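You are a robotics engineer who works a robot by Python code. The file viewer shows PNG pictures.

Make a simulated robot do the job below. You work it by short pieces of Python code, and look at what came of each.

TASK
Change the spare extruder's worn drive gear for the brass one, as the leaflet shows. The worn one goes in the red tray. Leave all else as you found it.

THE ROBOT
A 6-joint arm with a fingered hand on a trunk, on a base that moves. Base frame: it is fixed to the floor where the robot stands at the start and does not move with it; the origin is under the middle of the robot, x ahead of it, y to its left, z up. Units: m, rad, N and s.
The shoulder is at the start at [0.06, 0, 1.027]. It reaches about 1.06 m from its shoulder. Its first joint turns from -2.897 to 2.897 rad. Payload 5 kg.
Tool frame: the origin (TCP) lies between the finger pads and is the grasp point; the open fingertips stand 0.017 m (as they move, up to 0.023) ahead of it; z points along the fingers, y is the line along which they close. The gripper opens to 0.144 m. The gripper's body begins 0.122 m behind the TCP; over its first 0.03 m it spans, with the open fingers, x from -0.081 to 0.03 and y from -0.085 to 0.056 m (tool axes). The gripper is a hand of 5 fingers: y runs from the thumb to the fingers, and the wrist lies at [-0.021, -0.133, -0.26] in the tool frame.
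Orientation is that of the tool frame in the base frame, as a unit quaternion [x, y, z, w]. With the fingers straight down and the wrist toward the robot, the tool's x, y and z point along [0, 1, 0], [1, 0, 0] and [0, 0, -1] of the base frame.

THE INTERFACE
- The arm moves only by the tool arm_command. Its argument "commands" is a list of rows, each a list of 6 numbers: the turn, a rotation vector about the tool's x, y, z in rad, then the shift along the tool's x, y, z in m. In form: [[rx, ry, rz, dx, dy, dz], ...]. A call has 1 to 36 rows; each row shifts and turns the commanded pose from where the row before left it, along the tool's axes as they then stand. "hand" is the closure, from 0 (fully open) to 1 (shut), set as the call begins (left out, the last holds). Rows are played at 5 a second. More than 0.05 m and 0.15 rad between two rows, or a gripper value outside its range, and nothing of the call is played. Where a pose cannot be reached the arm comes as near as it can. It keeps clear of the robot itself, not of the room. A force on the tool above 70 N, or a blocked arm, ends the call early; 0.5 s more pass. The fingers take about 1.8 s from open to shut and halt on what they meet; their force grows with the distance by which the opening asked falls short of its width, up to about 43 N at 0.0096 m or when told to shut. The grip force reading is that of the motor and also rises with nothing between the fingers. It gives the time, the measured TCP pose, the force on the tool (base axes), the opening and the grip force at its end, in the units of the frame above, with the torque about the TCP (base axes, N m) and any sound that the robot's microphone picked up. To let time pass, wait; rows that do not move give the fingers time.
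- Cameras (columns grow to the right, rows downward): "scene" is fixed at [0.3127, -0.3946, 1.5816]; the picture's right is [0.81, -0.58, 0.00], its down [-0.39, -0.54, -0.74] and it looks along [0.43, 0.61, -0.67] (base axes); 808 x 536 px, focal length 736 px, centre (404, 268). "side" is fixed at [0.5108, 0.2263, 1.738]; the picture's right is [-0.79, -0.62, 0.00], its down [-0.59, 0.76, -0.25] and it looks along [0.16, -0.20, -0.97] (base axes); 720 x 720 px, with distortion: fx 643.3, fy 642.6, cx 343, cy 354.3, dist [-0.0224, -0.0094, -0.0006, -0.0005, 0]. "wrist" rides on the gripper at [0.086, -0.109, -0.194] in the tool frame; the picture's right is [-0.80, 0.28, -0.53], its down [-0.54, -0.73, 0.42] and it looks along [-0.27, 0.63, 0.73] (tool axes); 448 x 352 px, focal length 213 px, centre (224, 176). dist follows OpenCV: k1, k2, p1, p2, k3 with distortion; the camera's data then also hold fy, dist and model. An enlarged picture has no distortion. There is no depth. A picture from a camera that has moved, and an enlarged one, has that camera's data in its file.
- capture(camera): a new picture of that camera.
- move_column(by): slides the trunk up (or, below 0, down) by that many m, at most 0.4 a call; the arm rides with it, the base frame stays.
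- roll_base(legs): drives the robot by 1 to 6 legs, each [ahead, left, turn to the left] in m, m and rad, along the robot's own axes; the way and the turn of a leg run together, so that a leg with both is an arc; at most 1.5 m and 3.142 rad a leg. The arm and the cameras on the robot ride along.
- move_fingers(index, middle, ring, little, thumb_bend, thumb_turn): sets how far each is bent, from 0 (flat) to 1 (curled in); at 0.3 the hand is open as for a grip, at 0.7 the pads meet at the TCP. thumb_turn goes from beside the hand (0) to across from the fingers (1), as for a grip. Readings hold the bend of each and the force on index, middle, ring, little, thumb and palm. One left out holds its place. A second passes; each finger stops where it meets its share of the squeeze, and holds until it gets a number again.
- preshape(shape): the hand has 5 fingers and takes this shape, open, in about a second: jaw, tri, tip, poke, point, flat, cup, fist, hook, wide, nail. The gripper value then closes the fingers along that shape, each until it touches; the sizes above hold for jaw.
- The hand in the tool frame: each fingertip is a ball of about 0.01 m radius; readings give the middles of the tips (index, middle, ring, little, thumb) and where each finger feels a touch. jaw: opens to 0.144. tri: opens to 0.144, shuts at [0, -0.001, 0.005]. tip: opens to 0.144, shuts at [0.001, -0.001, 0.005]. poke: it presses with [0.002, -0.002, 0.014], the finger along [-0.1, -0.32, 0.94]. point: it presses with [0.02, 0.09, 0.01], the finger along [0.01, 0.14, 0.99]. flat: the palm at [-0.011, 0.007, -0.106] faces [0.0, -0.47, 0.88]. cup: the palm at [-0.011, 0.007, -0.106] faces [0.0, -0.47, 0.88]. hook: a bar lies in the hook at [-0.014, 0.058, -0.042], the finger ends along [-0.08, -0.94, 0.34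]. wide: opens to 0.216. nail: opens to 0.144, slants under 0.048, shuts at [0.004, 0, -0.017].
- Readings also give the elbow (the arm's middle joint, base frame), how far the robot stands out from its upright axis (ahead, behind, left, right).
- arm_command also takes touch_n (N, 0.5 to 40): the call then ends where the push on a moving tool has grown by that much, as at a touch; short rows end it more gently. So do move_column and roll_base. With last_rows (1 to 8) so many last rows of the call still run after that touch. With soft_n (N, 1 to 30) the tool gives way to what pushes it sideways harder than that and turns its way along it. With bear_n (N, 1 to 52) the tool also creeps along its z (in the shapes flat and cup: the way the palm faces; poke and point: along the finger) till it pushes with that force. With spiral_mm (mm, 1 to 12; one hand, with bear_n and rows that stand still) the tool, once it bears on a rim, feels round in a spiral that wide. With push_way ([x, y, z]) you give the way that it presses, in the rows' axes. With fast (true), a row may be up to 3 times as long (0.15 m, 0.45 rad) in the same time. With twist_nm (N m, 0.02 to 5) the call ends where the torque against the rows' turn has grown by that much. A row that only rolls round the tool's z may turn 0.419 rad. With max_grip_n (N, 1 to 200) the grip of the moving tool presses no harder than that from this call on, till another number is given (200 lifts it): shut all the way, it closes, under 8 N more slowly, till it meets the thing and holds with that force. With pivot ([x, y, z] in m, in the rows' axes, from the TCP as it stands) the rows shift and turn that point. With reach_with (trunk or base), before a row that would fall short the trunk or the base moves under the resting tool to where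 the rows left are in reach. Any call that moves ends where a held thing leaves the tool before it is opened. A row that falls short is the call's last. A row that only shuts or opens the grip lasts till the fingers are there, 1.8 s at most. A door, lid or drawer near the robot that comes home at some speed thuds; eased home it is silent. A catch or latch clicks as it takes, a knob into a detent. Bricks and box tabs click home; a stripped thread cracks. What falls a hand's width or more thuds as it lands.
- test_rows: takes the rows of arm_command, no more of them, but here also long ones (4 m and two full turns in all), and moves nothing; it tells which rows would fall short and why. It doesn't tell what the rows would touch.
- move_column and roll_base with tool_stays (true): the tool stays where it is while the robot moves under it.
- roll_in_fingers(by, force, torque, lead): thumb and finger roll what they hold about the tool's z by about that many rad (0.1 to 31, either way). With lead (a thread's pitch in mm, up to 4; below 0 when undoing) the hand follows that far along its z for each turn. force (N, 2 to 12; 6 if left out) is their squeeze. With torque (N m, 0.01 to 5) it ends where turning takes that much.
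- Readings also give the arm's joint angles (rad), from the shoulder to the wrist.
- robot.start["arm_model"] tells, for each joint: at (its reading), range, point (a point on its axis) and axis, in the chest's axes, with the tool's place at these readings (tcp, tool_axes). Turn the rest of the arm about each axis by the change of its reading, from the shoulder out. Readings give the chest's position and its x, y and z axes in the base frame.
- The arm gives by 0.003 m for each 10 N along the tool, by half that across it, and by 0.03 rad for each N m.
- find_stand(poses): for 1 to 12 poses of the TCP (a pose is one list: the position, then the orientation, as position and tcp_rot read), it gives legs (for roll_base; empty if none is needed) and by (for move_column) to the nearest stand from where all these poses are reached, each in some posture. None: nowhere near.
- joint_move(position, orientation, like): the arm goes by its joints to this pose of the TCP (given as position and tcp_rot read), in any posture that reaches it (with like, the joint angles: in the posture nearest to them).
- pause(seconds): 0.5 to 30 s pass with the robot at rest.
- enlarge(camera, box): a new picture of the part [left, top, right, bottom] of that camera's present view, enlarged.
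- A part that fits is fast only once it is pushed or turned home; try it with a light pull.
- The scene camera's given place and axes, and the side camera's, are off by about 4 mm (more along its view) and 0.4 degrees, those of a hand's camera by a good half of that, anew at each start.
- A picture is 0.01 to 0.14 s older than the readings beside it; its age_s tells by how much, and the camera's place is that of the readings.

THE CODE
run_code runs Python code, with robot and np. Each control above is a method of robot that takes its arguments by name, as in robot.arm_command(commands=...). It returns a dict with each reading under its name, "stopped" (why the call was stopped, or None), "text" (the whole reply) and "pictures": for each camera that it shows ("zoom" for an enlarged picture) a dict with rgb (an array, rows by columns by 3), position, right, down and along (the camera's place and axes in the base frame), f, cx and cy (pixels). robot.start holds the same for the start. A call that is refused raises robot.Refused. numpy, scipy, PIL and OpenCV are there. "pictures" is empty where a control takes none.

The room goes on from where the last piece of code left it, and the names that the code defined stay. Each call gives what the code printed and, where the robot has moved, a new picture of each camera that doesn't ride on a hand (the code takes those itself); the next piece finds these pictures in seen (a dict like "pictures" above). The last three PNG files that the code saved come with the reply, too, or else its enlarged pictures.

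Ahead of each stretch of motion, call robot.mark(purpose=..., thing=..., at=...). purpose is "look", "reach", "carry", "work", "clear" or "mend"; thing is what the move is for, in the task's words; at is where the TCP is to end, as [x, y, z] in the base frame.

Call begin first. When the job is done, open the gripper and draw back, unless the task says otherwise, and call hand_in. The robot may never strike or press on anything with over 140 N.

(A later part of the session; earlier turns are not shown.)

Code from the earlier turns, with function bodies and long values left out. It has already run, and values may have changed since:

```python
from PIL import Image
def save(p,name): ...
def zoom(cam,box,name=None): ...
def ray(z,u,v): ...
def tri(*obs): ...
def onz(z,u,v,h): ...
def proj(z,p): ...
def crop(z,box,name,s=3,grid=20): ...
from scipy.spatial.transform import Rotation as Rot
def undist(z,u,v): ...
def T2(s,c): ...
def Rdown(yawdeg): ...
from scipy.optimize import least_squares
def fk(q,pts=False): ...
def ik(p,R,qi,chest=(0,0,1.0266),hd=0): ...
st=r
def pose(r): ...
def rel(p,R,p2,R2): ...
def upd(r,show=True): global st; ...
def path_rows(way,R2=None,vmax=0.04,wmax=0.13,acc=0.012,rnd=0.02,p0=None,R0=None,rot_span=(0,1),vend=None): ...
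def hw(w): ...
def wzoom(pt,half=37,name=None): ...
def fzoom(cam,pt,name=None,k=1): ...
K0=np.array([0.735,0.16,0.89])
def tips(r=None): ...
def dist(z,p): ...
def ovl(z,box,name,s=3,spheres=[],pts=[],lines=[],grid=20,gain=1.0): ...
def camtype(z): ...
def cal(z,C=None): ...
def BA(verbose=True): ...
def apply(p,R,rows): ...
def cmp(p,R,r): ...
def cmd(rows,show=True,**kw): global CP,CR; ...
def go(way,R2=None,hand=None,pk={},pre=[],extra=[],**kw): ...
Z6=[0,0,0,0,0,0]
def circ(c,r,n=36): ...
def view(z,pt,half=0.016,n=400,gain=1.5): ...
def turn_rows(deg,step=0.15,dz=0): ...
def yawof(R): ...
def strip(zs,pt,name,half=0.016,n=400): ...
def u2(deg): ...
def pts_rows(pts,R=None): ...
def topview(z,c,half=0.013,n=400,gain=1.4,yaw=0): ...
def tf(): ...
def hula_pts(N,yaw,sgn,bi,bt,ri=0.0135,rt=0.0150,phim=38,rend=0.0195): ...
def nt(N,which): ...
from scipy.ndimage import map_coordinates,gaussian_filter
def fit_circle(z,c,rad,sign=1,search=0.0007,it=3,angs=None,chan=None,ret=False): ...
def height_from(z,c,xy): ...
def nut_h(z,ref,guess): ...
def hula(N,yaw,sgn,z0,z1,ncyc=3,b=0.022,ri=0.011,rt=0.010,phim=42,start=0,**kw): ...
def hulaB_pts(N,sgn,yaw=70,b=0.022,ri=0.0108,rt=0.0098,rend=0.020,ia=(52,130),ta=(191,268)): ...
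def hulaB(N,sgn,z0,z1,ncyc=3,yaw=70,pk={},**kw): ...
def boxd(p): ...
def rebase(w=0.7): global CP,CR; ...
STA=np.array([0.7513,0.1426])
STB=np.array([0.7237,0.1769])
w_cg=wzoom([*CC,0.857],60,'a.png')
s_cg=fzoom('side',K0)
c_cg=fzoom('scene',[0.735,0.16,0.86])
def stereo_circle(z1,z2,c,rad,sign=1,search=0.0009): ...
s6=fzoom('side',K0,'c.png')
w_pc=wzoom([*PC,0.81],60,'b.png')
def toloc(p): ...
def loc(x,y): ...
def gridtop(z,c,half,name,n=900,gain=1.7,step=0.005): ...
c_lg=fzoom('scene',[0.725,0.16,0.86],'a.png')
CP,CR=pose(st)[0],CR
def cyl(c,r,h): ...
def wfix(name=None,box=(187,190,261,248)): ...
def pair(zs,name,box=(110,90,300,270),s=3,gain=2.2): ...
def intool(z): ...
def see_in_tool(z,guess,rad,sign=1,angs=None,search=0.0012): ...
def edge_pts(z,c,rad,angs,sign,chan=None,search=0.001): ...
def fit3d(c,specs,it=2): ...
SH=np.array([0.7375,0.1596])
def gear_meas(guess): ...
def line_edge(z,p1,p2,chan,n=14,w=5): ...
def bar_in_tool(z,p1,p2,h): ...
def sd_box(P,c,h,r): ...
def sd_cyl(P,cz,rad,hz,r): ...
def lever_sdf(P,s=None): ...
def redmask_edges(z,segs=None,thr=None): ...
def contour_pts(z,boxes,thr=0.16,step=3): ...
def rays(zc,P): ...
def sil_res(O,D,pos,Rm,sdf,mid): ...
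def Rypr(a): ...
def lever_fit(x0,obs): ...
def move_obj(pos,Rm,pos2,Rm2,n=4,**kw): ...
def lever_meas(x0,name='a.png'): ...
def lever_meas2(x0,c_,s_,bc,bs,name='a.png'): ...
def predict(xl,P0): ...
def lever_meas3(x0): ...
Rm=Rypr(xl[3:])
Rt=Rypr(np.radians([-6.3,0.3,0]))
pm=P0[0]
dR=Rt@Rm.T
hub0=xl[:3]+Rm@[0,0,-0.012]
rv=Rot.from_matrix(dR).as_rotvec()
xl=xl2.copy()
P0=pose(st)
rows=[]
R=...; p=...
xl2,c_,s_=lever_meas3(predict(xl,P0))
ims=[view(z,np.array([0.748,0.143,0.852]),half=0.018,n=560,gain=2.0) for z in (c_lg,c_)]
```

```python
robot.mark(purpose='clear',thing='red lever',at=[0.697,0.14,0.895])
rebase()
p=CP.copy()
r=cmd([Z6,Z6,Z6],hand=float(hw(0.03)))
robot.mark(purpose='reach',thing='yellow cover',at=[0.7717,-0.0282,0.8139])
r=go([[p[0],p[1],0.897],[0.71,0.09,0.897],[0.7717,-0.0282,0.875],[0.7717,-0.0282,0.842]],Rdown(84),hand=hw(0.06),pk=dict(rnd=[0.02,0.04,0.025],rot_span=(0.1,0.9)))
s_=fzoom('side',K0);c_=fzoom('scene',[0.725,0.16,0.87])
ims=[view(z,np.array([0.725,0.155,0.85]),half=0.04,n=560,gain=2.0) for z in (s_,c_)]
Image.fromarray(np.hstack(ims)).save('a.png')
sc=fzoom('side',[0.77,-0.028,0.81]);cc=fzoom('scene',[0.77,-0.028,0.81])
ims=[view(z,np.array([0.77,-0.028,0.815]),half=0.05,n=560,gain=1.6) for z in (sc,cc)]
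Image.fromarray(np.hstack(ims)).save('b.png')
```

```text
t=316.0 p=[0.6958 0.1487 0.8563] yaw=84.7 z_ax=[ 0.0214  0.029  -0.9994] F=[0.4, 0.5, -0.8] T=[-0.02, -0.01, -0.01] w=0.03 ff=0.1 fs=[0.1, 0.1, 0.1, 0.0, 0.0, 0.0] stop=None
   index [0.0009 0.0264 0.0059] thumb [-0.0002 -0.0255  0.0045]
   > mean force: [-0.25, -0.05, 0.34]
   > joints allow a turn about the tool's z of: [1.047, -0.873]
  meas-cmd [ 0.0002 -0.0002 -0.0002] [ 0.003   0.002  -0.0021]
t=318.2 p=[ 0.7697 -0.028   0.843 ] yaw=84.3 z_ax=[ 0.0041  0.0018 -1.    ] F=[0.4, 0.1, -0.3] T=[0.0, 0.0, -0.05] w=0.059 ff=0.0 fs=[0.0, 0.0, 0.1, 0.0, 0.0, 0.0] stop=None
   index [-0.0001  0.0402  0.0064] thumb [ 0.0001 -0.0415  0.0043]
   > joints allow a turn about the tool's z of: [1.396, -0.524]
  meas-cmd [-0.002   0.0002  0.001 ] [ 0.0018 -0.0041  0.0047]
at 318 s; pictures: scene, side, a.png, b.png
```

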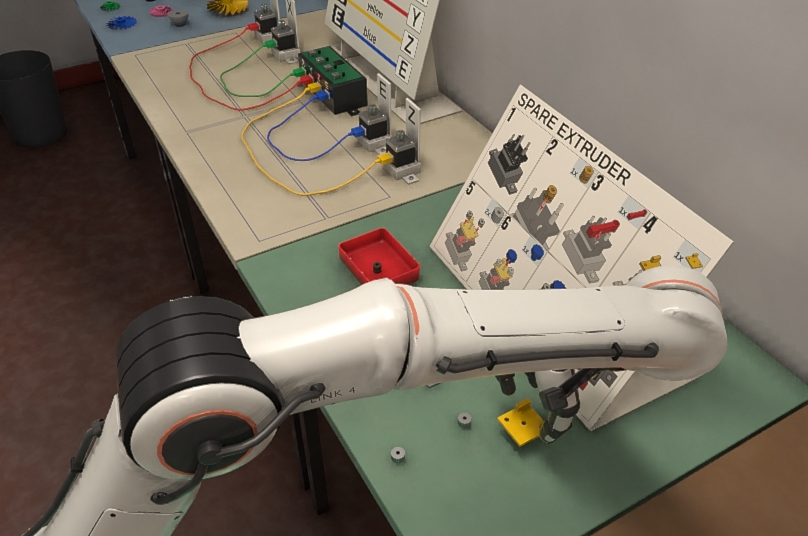

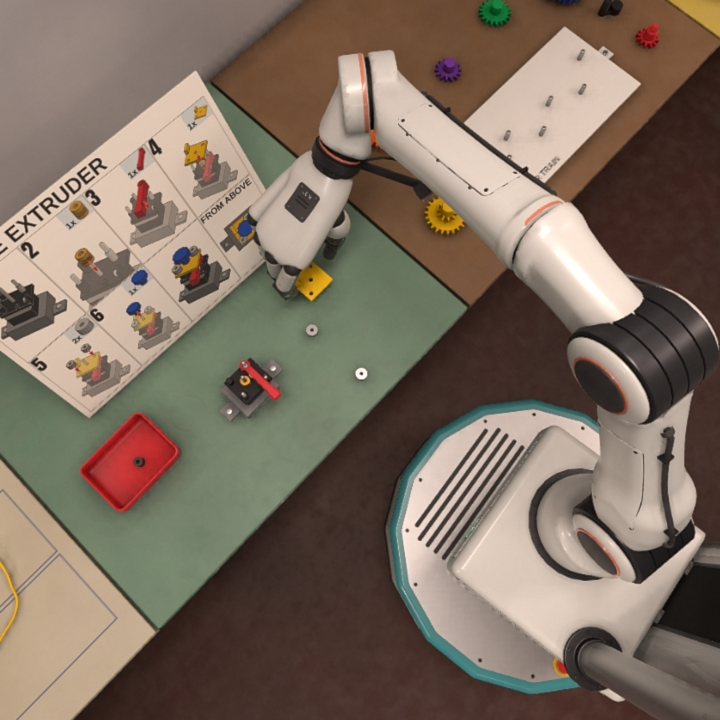

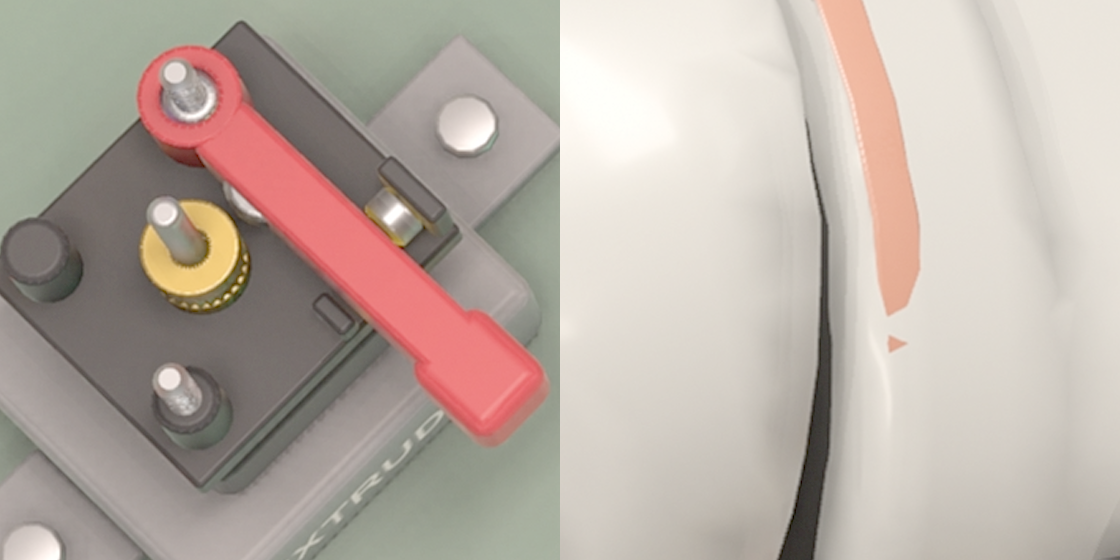

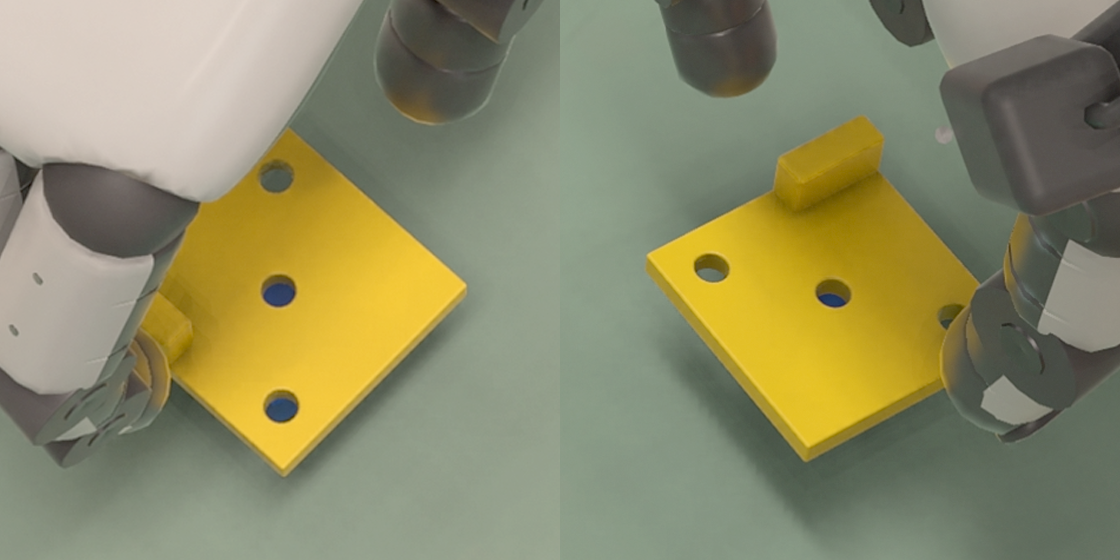

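```python
def cover_meas(s,c,cen,yaw,which=(0,1,2)):
    a=np.radians(yaw-90);Rz=Rot.from_rotvec([0,0,a]).as_matrix();out=[]
    offs=[np.zeros(3),Rz@[-0.0155,0.0155,0],Rz@[0.0155,-0.0155,0]]
    for k in which:
        q,r1,r2,res=stereo_circle(s,c,np.array(cen)+offs[k],0.0031);print(' hole',['C','B','A'][k],q,round(r1,4),round(r2,4),np.round(res,5));out.append(q)
    return out
hC,hB=cover_meas(sc,cc,[0.7697,-0.028,0.8106],84,(0,1))
print(np.degrees(np.arctan2(*(hB-hC)[1::-1]))-135+90)
hA,_=fit_circle(sc,hC*2-hB,0.0031);print(hA)
print(tips())
# lever handle now against before
ims=[view(z,np.array([0.70,0.15,0.85]),half=0.022,n=560,gain=2.0) for z in (s6,s_)]
Image.fromarray(np.hstack(ims)).save('a.png')
print(w_cg['tool'][0],w_pc['tool'][0])
```

```text
hole C [ 0.7699 -0.0274  0.8106] 0.0032 0.0031 [-0.0002  0.0001 -0.0001]
 hole B [ 0.7559 -0.0105  0.8106] 0.0032 0.0032 [-0.0002  0.0001 -0.0001]
84.69923161117413
[ 0.7842 -0.0444  0.8106]
(array([0.7738, 0.012 , 0.8367]), array([ 0.7655, -0.0693,  0.8386]))
[0.7379 0.1591 0.8626] [ 0.771  -0.0273  0.8485]
at 318 s; pictures: a.png
```

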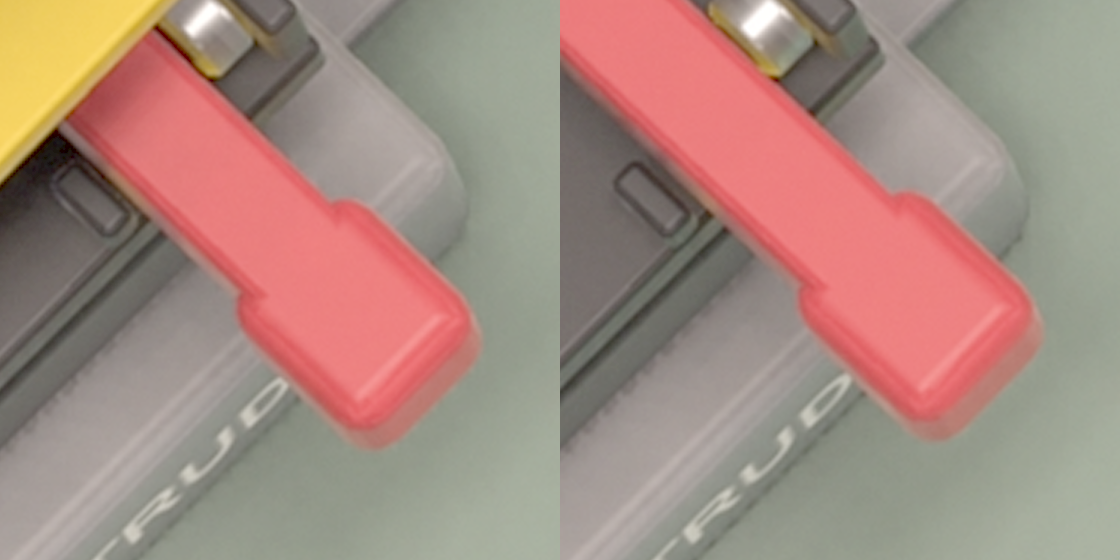

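```python
rebase(0.8)
r=go([[0.7703,-0.0272,0.832],[0.7703,-0.0272,0.8140]],Rdown(84.4),pk=dict(rnd=0.005,acc=0.008,vend=0.004))
print(tips())
```

```text
t=320.0 p=[ 0.7707 -0.0252  0.8131] yaw=84.3 z_ax=[ 0.0019 -0.0021 -1.    ] F=[0.3, -0.8, 0.6] T=[-0.05, 0.0, 0.02] w=0.059 ff=0.0 fs=[0.1, 0.1, 0.0, 0.0, 0.1, 0.0] stop=None
   index [-0.0001  0.0402  0.0064] thumb [ 0.0001 -0.0415  0.0043]
   > joints allow a turn about the tool's z of: [1.222, -0.524]
  meas-cmd [ 0.0004  0.002  -0.0009] [-0.0021 -0.0019 -0.0023]
(array([0.7748, 0.0148, 0.8066]), array([ 0.7665, -0.0665,  0.8089]))
at 320 s; pictures: scene, side
```

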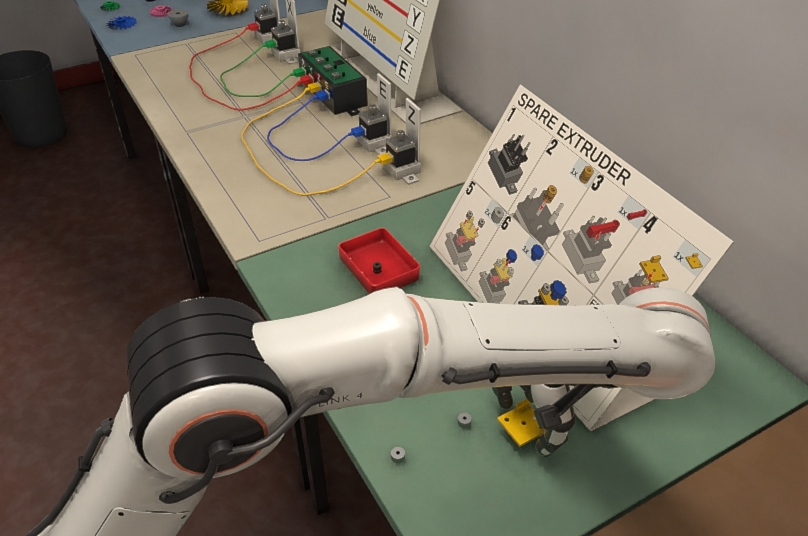

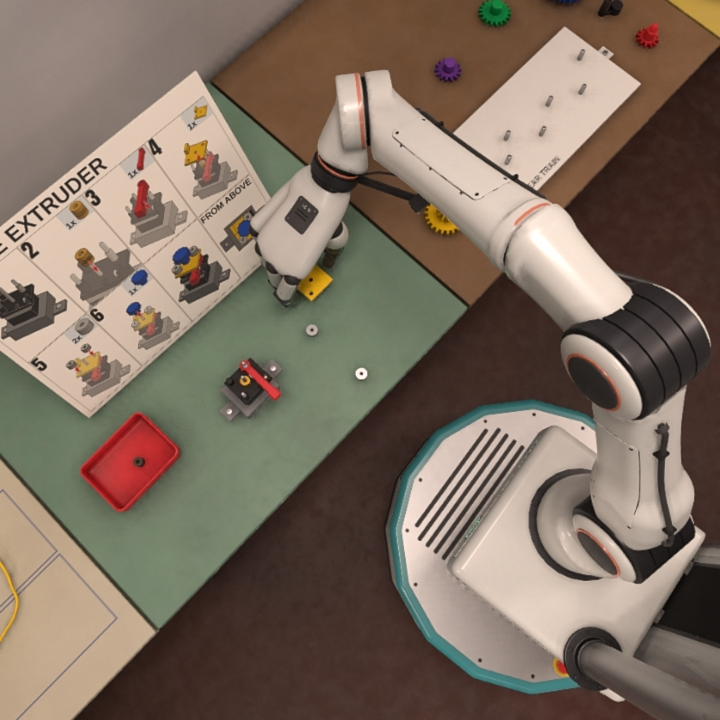

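```python
rows=pts_rows([CP+[-0.0001,-0.0008,0.0006]])+[Z6]*4
r=cmd(rows,hand=1.0,max_grip_n=10)
print(tips())
sc=fzoom('side',[0.77,-0.028,0.81]);cc=fzoom('scene',[0.77,-0.028,0.81])
ims=[view(z,np.array([0.77,-0.028,0.812]),half=0.045,n=560,gain=1.6) for z in (sc,cc)]
Image.fromarray(np.hstack(ims)).save('b.png')
```

```text
t=321.5 p=[ 0.7723 -0.0261  0.8135] yaw=84.3 z_ax=[ 0.0019 -0.0021 -1.    ] F=[-0.1, 0.1, -0.8] T=[-0.01, 0.0, 0.04] w=0.0439 ff=9.8 fs=[8.7, 0.0, 0.0, 0.1, 8.8, 0.0] stop=None
   index [0.0003 0.0316 0.0051] thumb [-0.0002 -0.0337  0.0036]
   > mean force: [-0.09, -0.12, 0.27]
   > touch: [[-0.0001, 0.0241, 0.0054], -, -, -, [0.0007, -0.0237, 0.0054]]
   > joints allow a turn about the tool's z of: [1.396, -0.524]
  meas-cmd [ 0.0021  0.0019 -0.0011] [-0.0021 -0.0019 -0.0023]
(array([0.7752, 0.0054, 0.8083]), array([ 0.7691, -0.0597,  0.81  ]))
at 322 s; pictures: scene, side, b.png
```

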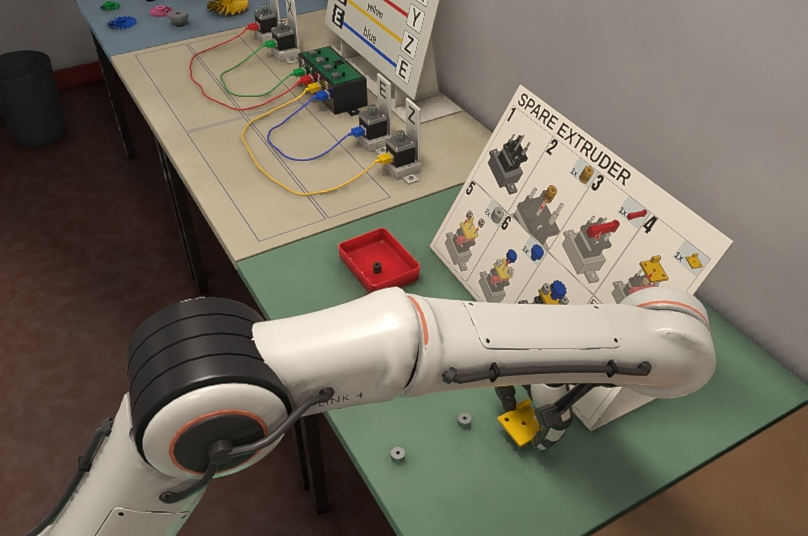

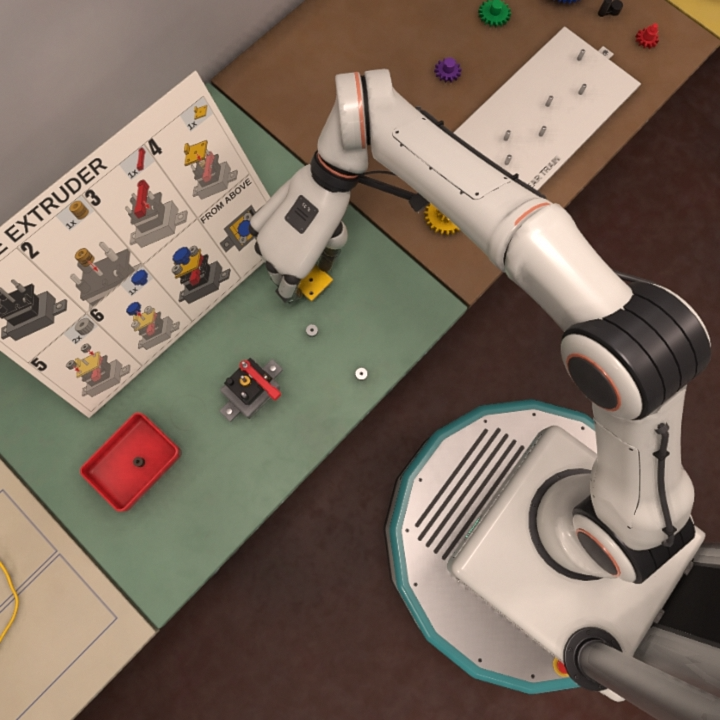

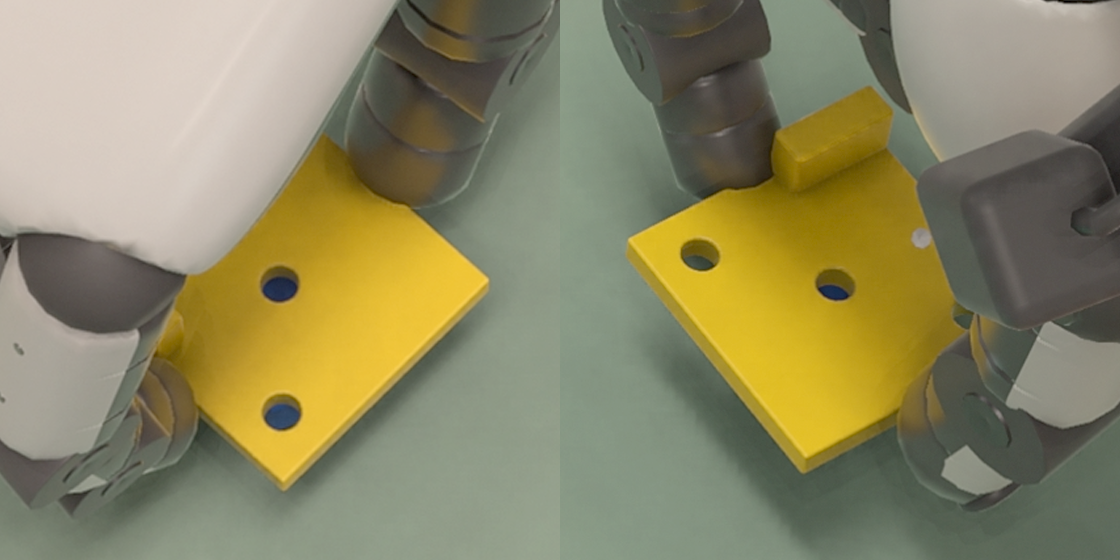

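```python
hC,hB=cover_meas(sc,cc,[0.7699,-0.0272,0.8106],84.5,(0,1))
yawc=np.degrees(np.arctan2(*(hB-hC)[1::-1]))-45;print(yawc)
pm,Rm=pose(st);off=hC-pm;print(off)
yaw_t=np.degrees(np.arctan2(Rm[1,1],Rm[0,1]))+(np.degrees(np.arctan2(*(STB-STA)[::-1]))-45-yawc);print(yaw_t)
T=np.r_[SH-off[:2],0.889]
robot.mark(purpose='carry',thing='yellow cover onto the shaft and studs',at=[float(T[0]),float(T[1]),0.862])
rebase(0.8)
r=go([[CP[0],CP[1],0.86],[0.755,0.04,0.906],[T[0],T[1],0.906],T],Rdown(yaw_t),pk=dict(rnd=[0.025,0.04,0.014],acc=0.008,vend=0.005,rot_span=(0.2,0.8)))
pm,Rm=pose(st)
sc=fzoom('side',K0);cc=fzoom('scene',[0.735,0.16,0.88])
ims=[view(z,np.array([*SH,0.878]),half=0.04,n=560,gain=1.6) for z in (sc,cc)]
Image.fromarray(np.hstack(ims)).save('b.png')
hC,hB=cover_meas(sc,cc,pm+off,84,(0,1))
print('C-SH',hC[:2]-SH,'B-STB',hB[:2]-STB)
```

```text
hole C [ 0.7697 -0.0277  0.8107] 0.0032 0.0031 [-0.0002  0.0001 -0.0001]
 hole B [ 0.7558 -0.0107  0.8111] 0.0032 0.0032 [-0.0002  0.0001 -0.0001]
84.48879264431451
[-0.0026 -0.0016 -0.0028]
83.60296864048318
t=324.4 p=[0.7412 0.1606 0.8885] yaw=83.7 z_ax=[-0.004   0.0002 -1.    ] F=[0.2, -0.1, -0.9] T=[-0.04, 0.02, 0.0] w=0.0429 ff=10.4 fs=[8.5, 0.0, 0.0, 0.1, 8.6, 0.0] stop=None
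   index [0.0003 0.0316 0.0051] thumb [-0.0014 -0.0328  0.0041]
   > touch: [[0.0003, 0.0235, 0.0069], -, -, -, [-0.0002, -0.0237, 0.0062]]
   > joints allow a turn about the tool's z of: [3.665, -0.698]
  meas-cmd [ 0.0011 -0.0006 -0.0005] [0.0002 0.004  0.0015]
 hole C [0.7394 0.1602 0.8844] 0.0026 0.0031 [ 0.0003 -0.0001  0.0001]
 hole B [0.7255 0.1771 0.885 ] 0.0027 0.0032 [ 0.0003 -0.0001  0.0001]
C-SH [0.0019 0.0006] B-STB [0.0018 0.0002]
at 324 s; pictures: scene, side, b.png
```

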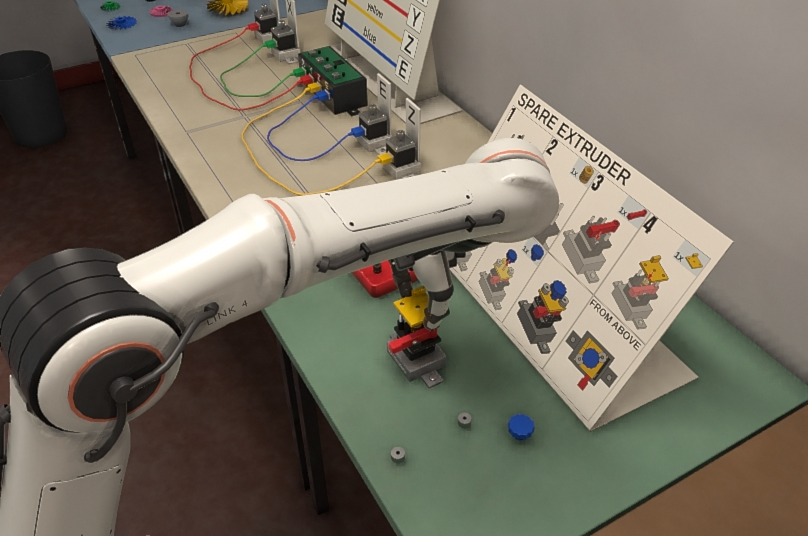

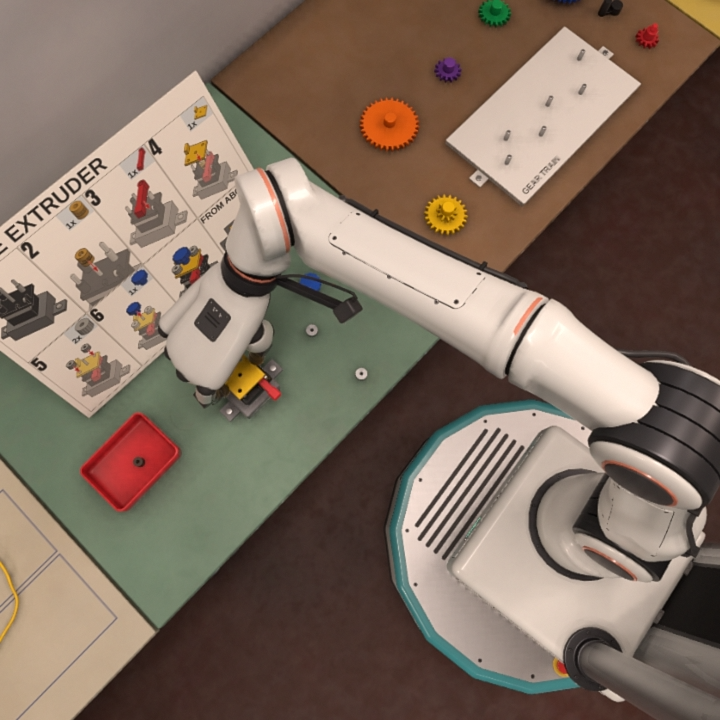

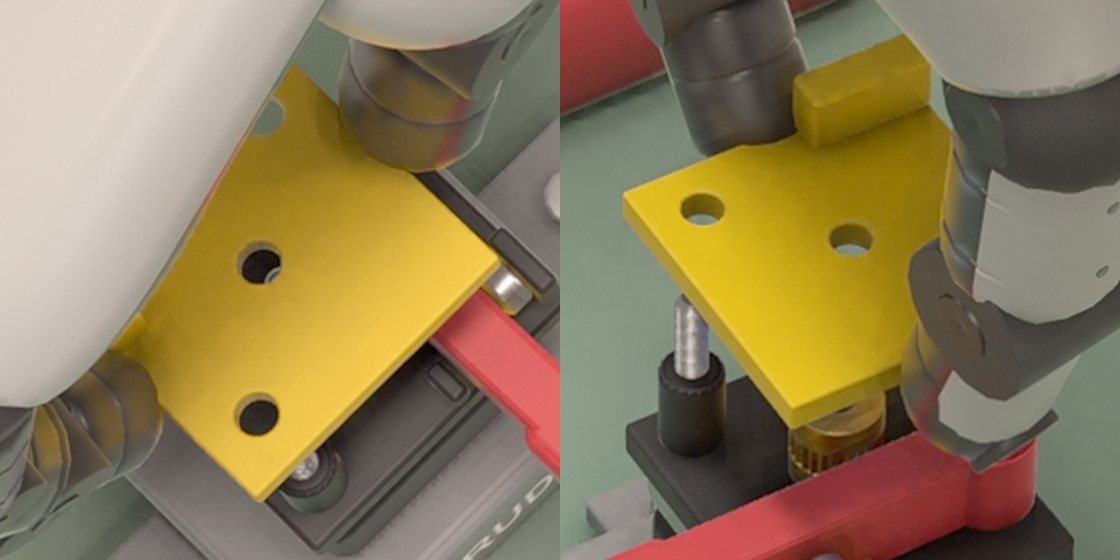

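```python
def hole_fit(s,c,guess,rad=0.00315,show=None):
    # angles (world) on which the side camera sees the top rim directly against the background: the half facing the camera
    c3=np.array(guess,float)
    for it in range(3):
        E=[]
        for z,half in ((s,True),(c,False)):
            zc=cal(z);g=gaussian_filter(z['rgb'].astype(float)@np.array([0.6,0.6,-0.2]),0.7)
            a0=np.arctan2(*(zc['position']-c3)[1::-1])
            A=a0+np.radians(np.arange(-80,81,5) if half else np.arange(0,360,6))
            rs=np.linspace(rad-0.0008,rad+0.0008,41) if it<2 else np.linspace(rad-0.0004,rad+0.0004,41)
            Pw=c3+np.stack([np.outer(np.cos(A),rs),np.outer(np.sin(A),rs),np.zeros((len(A),41))],-1)-zc['position']
            w=Pw@zc['along'];u=zc['cx']+zc['f']*(Pw@zc['right'])/w;v=zc['cy']+zc['f']*(Pw@zc['down'])/w
            d=np.abs(np.gradient(map_coordinates(g,[v,u],order=3),axis=1));k=d.argmax(1)
            E+=[(zc,u[i,k[i]],v[i,k[i]]) for i in range(len(A))]
        f=lambda x:[(np.linalg.norm(onz(z,u,v,x[2])[:2]-x[:2])-rad)*1e4 for z,u,v in E]
        sol=least_squares(f,c3,x_scale=1e-4,loss='cauchy');c3=sol.x
    return c3,np.sqrt(np.median(sol.fun**2))*0.1
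hC,e=hole_fit(sc,cc,[0.7390,0.1596,0.8855]);print(hC,e,hC[:2]-SH)
hB,e=hole_fit(sc,cc,[0.7252,0.1765,0.886]);print(hB,e,hB[:2]-STB)
ims=[]
for z in (sc,cc):
    u,v=proj(cal(z),(hC+hB)/2);ims.append(ovl(z,(int(u-70),int(v-70),int(u+70),int(v+70)),None,4,lines=[circ(hC,0.00315),circ(hB,0.00315)],gain=1.5,grid=0))
Image.fromarray(np.hstack(ims)).save('a.png')
```

```text
[0.7397 0.16   0.8845] 0.0548463375671781 [0.0022 0.0004]
[0.7258 0.177  0.885 ] 0.057929515128231274 [0.0021 0.0001]
at 324 s; pictures: a.png
```

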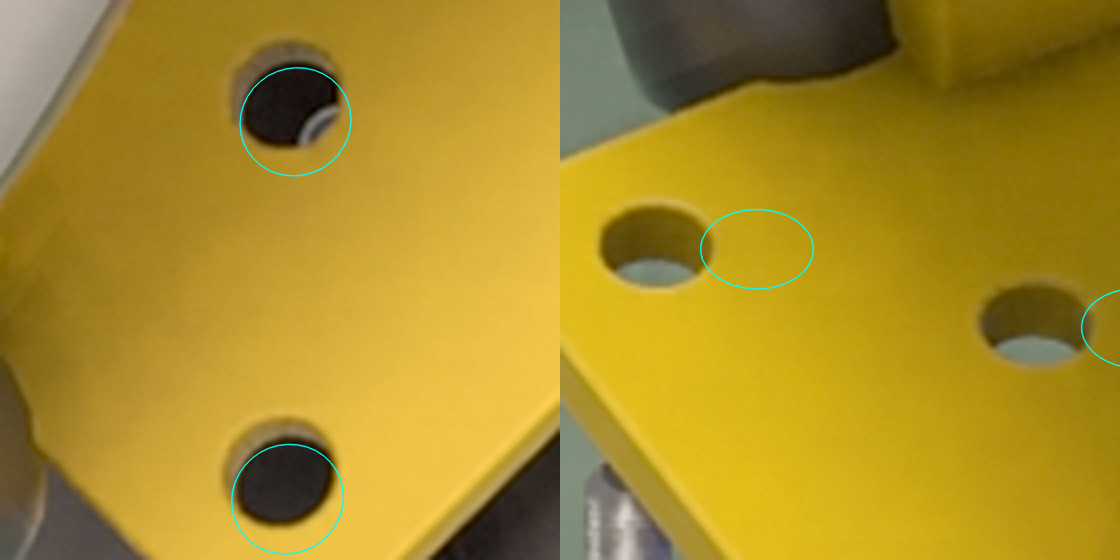

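```python
def show_holes(sc,cc,hs,name='a.png'):
    ims=[]
    for z in (sc,cc):
        u,v=proj(cal(z),np.mean(hs,0));ims.append(ovl(cal(z),(int(u-70),int(v-70),int(u+70),int(v+70)),None,4,lines=[circ(h,0.00315) for h in hs],gain=1.5,grid=0))
    Image.fromarray(np.hstack(ims)).save(name)
show_holes(sc,cc,[hC,hB])
# plate corners for tilt
print(hB-hC, np.degrees(np.arctan2(*(hB-hC)[1::-1])), np.degrees(np.arctan2(*(STB-SH)[::-1])))
```

```text
[-0.0139  0.017   0.0005] 129.3220980650562 128.57893917650932
at 324 s; pictures: a.png
```

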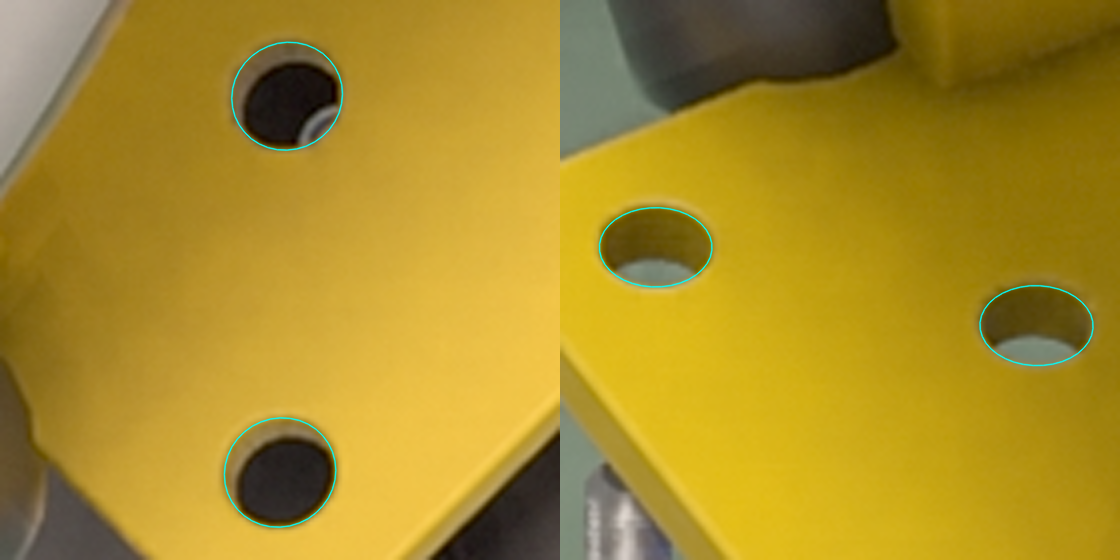

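```python
def cover_step(hC,hB,tgt,dyaw=0,n=3,fr=None,**kw):
    P0=pose(st)
    r=move_obj(hC,np.eye(3),np.array(tgt),Rot.from_rotvec([0,0,np.radians(dyaw)]).as_matrix(),n=n,**kw)
    return cover_look(hC,hB,P0)
def cover_look(hC,hB,P0):
    global sc,cc
    pm,Rp=P0;pm2,Rp2=pose(st);dR=Rp2@Rp.T
    sc=fzoom('side',K0);cc=fzoom('scene',[0.735,0.16,0.88]);out=[]
    for h,ref in ((hC,SH),(hB,STB)):
        g=pm2+dR@(h-pm);q,e=hole_fit(sc,cc,g);print(' pred',g,'fit',q,round(e,3),'off',q[:2]-ref);out.append(q)
    show_holes(sc,cc,out);return out
hC,hB=cover_step(hC,hB,[*SH,0.8822],-0.6)
```

```text
t=326.1 p=[0.7385 0.1607 0.8862] yaw=83.2 z_ax=[-0.0016  0.0061 -1.    ] F=[0.9, -0.2, 0.3] T=[-0.01, -0.01, 0.0] w=0.0429 ff=10.1 fs=[8.6, 0.1, 0.0, 0.1, 8.6, 0.1] stop=None
   index [0.0003 0.0316 0.0051] thumb [-0.0014 -0.0328  0.0041]
   > touch: [[0.0003, 0.0236, 0.0063], -, -, -, [-0.0002, -0.0237, 0.0056]]
   > joints allow a turn about the tool's z of: [3.665, -0.873]
  meas-cmd [ 0.0006 -0.0001 -0.0005] [0.0061 0.0016 0.004 ]
 pred [0.737  0.1601 0.8822] fit [0.7367 0.1599 0.8825] 0.037 off [-0.0008  0.0003]
 pred [0.7232 0.1772 0.8828] fit [0.7229 0.177  0.8831] 0.063 off [-0.0008  0.0001]
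at 326 s; pictures: scene, side, a.png
```

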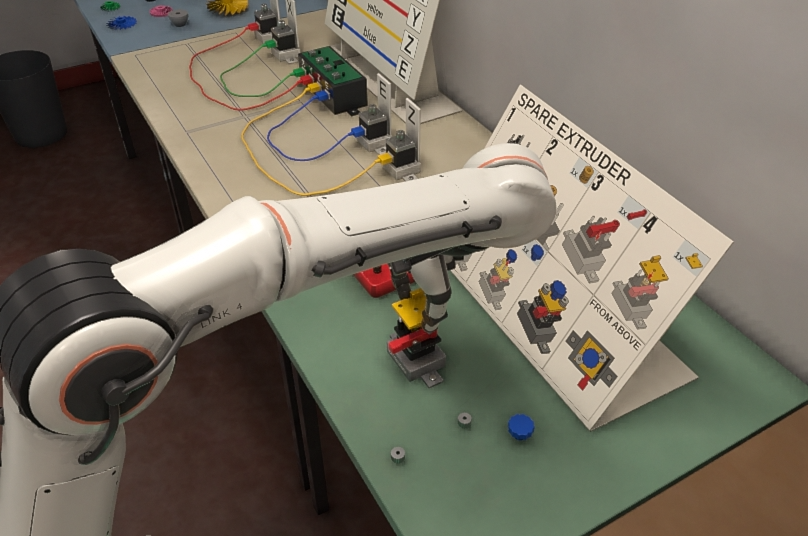

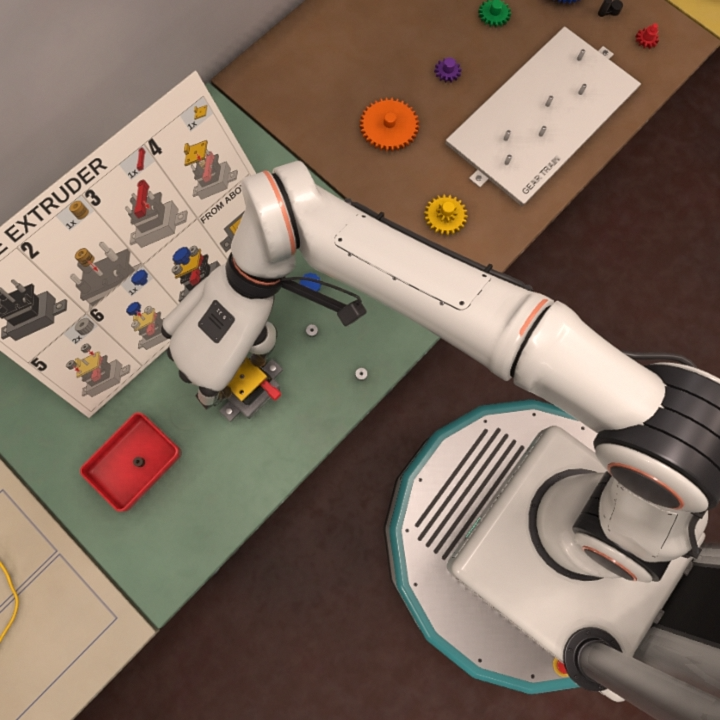

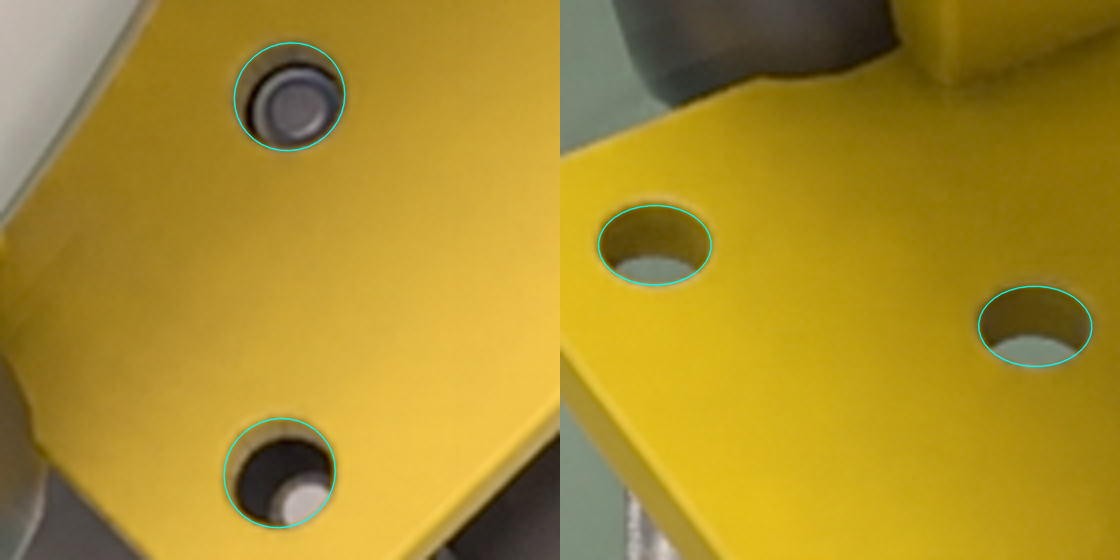

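```python
P0=pose(st)
d=np.array([0.0006,-0.0002,0])
pts=[CP+d+[0,0,-0.001],CP+d+[0,0,-0.0025],CP+d+[0,0,-0.0045],CP+d+[0,0,-0.007],CP+d+[0,0,-0.0085]]
r=cmd(pts_rows(pts),touch_n=3)
hC,hB=cover_look(hC,hB,P0)
```

```text
t=327.5 p=[0.7395 0.1594 0.8777] yaw=83.2 z_ax=[-0.0016  0.0061 -1.    ] F=[-1.2, -1.0, 0.7] T=[-0.02, 0.01, 0.0] w=0.0429 ff=9.8 fs=[9.2, 0.0, 0.0, 0.0, 8.8, 0.0] stop=None
   index [0.0003 0.0316 0.0051] thumb [ 0.0001 -0.0326  0.004 ]
   > touch: [[0.0002, 0.0241, 0.0062], -, -, -, [-0.0001, -0.0242, 0.0047]]
   > joints allow a turn about the tool's z of: [3.665, -0.873]
  meas-cmd [ 0.001  -0.0012 -0.0005] [0.0061 0.0016 0.004 ]
 pred [0.7377 0.1586 0.874 ] fit [0.7387 0.1589 0.8724] 0.086 off [ 0.0012 -0.0007]
 pred [0.7239 0.1757 0.8746] fit [0.7244 0.1761 0.8759] 0.068 off [ 0.0007 -0.0008]
at 328 s; pictures: scene, side, a.png
```

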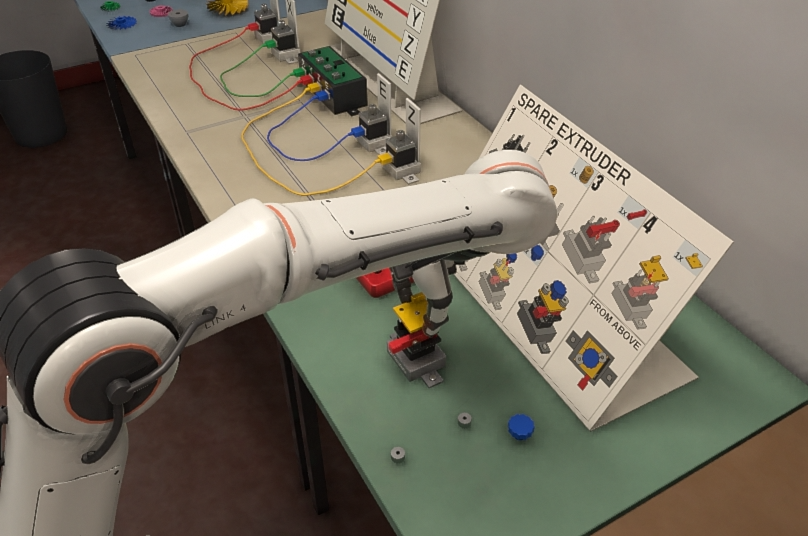

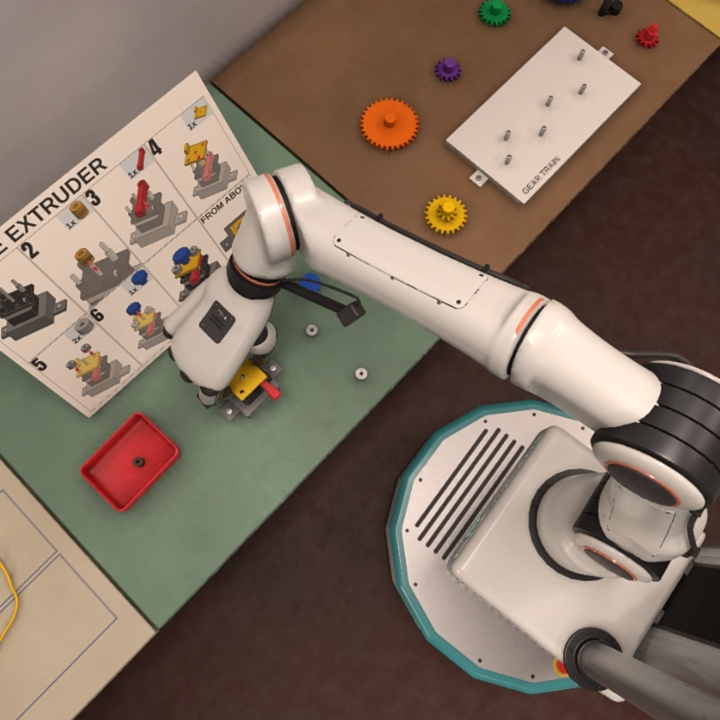

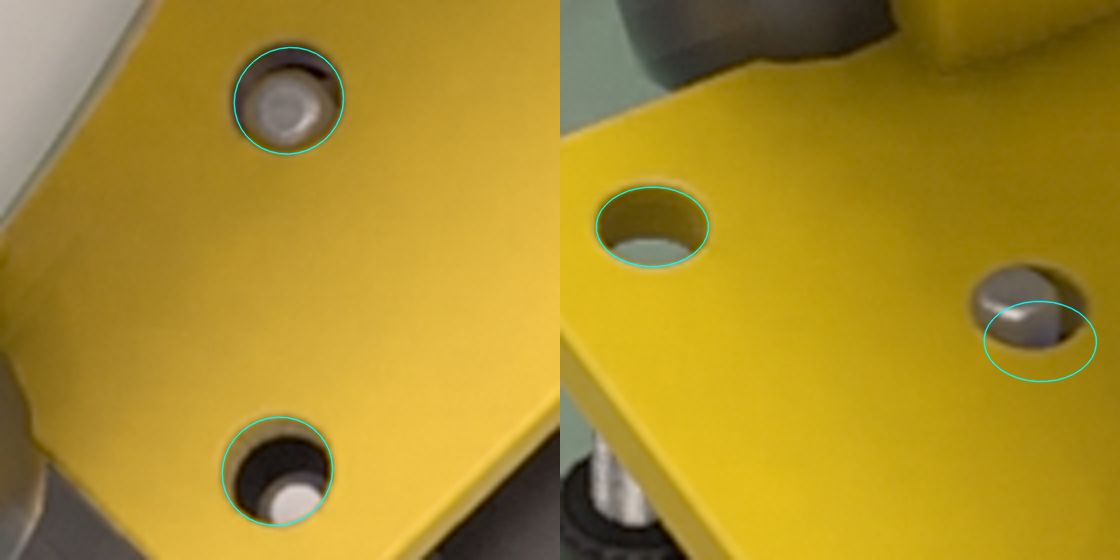

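```python
hC=hB+[0.0138,-0.0171,-0.0006]
P0=pose(st)
d=np.array([-0.0006,0.0007,0])
pts=[CP+d*0.7+[0,0,-0.001],CP+d+[0,0,-0.003],CP+d+[0,0,-0.0055],CP+d+[0,0,-0.009],CP+d+[0,0,-0.013],CP+d+[0,0,-0.016],CP+d+[0,0,-0.018],CP+d+[0,0,-0.0195]]
r=cmd(pts_rows(pts),touch_n=4)
sc=fzoom('side',K0);cc=fzoom('scene',[0.735,0.16,0.88])
ims=[view(z,np.array([*SH,0.86]),half=0.04,n=560,gain=1.6) for z in (sc,cc)]
Image.fromarray(np.hstack(ims)).save('b.png')
```

```text
t=329.9 p=[0.7391 0.1602 0.8624] yaw=83.2 z_ax=[-0.0018  0.0041 -1.    ] F=[0.0, 0.4, 2.3] T=[-0.07, 0.0, -0.06] w=0.0429 ff=9.9 fs=[9.1, 0.0, 0.0, 0.0, 9.1, 0.0] stop=stopped in row 8: the force on the tool changed by as much as was asked; the commanded pose now lies on the row's line, as far along as the tool got
   index [0.0003 0.0316 0.0051] thumb [-0.0011 -0.0335  0.0043]
   > touch: [[0.0002, 0.0238, 0.0054], -, -, -, [-0.0003, -0.0239, 0.0055]]
   > joints allow a turn about the tool's z of: [1.047, -0.873]
   > stopped in row 8: the force on the tool changed by as much as was asked; the commanded pose now lies on the row's line, as far along as the tool got
  meas-cmd [ 0.0012 -0.0011  0.    ] [0.0041 0.0018 0.004 ]
at 330 s; pictures: scene, side, b.png
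```

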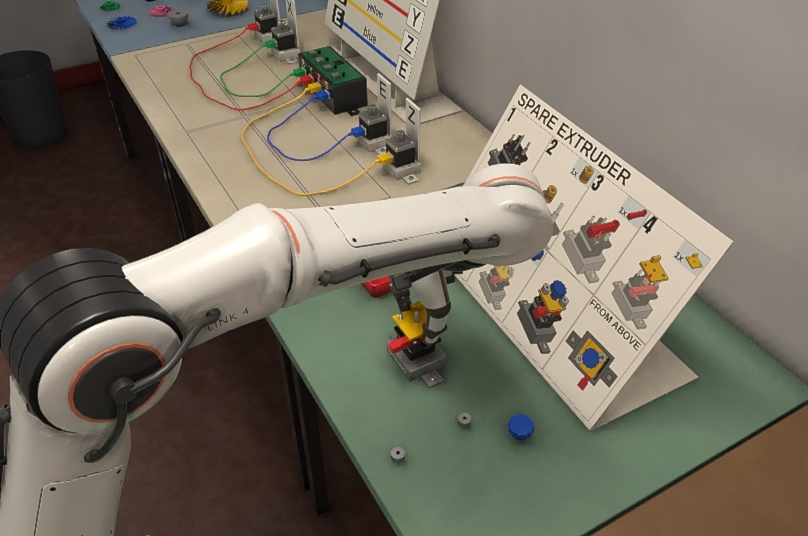

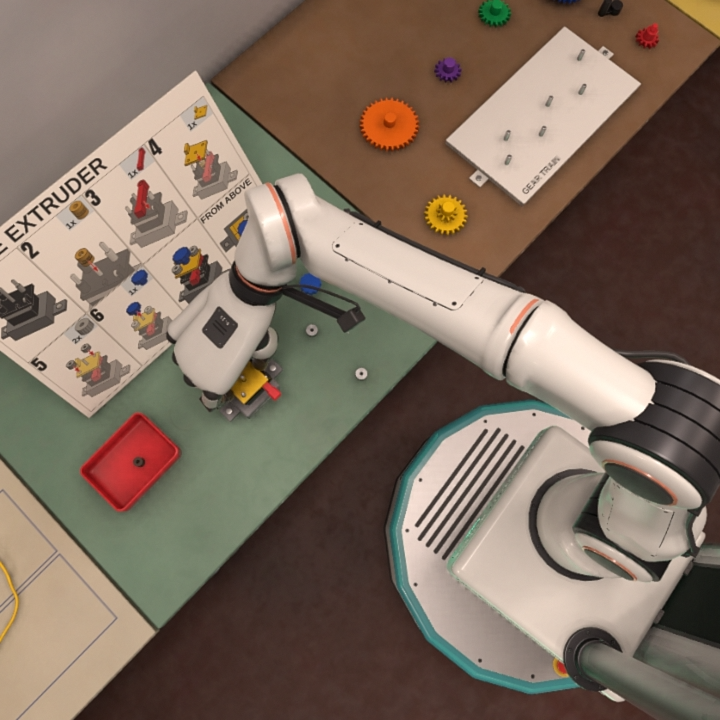

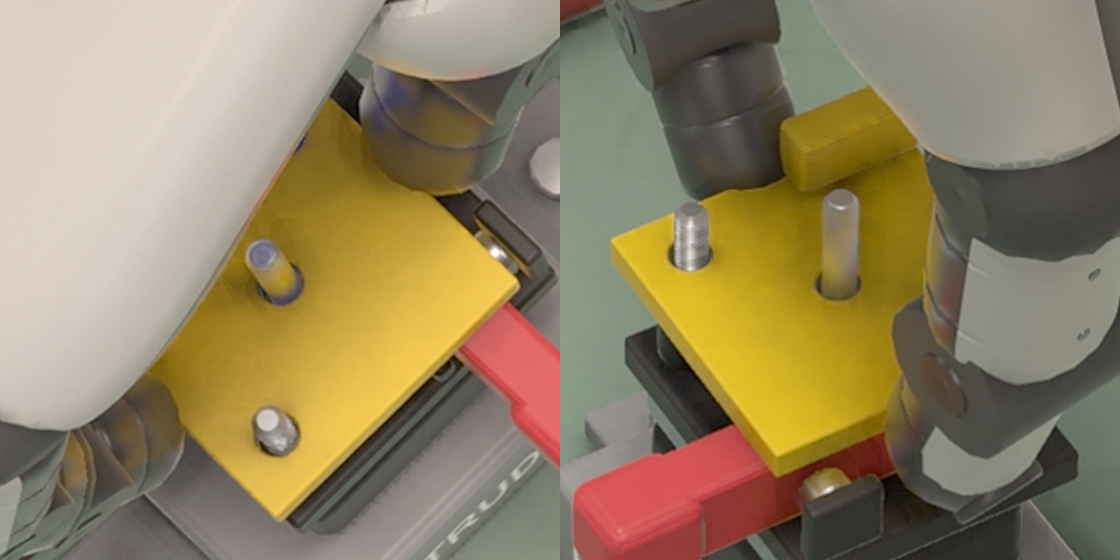

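```python
ims=[view(z,np.array([*SH,0.86]),half=0.036,n=560,gain=1.8) for z in (c_cg,cc)]
ims2=[view(z,np.array([*SH,0.86]),half=0.036,n=560,gain=1.8) for z in (s_cg,sc)]
Image.fromarray(np.vstack([np.hstack(ims),np.hstack(ims2)])).save('a.png')
# parked nuts
sn=fzoom('side',[0.722,0.031,0.79]);cn=fzoom('scene',[0.722,0.031,0.79])
ims=[view(z,np.array([0.722,0.0314,0.79]),half=0.016,n=400,gain=1.5) for z in (sn,cn)]
sn2=fzoom('side',[0.62,0.039,0.79]);cn2=fzoom('scene',[0.62,0.039,0.79])
ims2=[view(z,np.array([0.6203,0.0393,0.79]),half=0.016,n=400,gain=1.5) for z in (sn2,cn2)]
Image.fromarray(np.vstack([np.hstack(ims),np.hstack(ims2)])).save('b.png')
print(stereo_circle(sn,cn,[0.722,0.0314,0.7948],0.0028));print(stereo_circle(sn2,cn2,[0.6203,0.0393,0.7948],0.0028))
```

```text
(array([0.722 , 0.0314, 0.7948]), np.float64(0.002773937230258086), np.float64(0.0027739996713132104), array([-0.0001,  0.0001, -0.    ]))
(array([0.6203, 0.0393, 0.7948]), np.float64(0.0027712365349479074), np.float64(0.002768499200650593), array([-0.0001,  0.    , -0.    ]))
at 330 s; pictures: a.png, b.png
```

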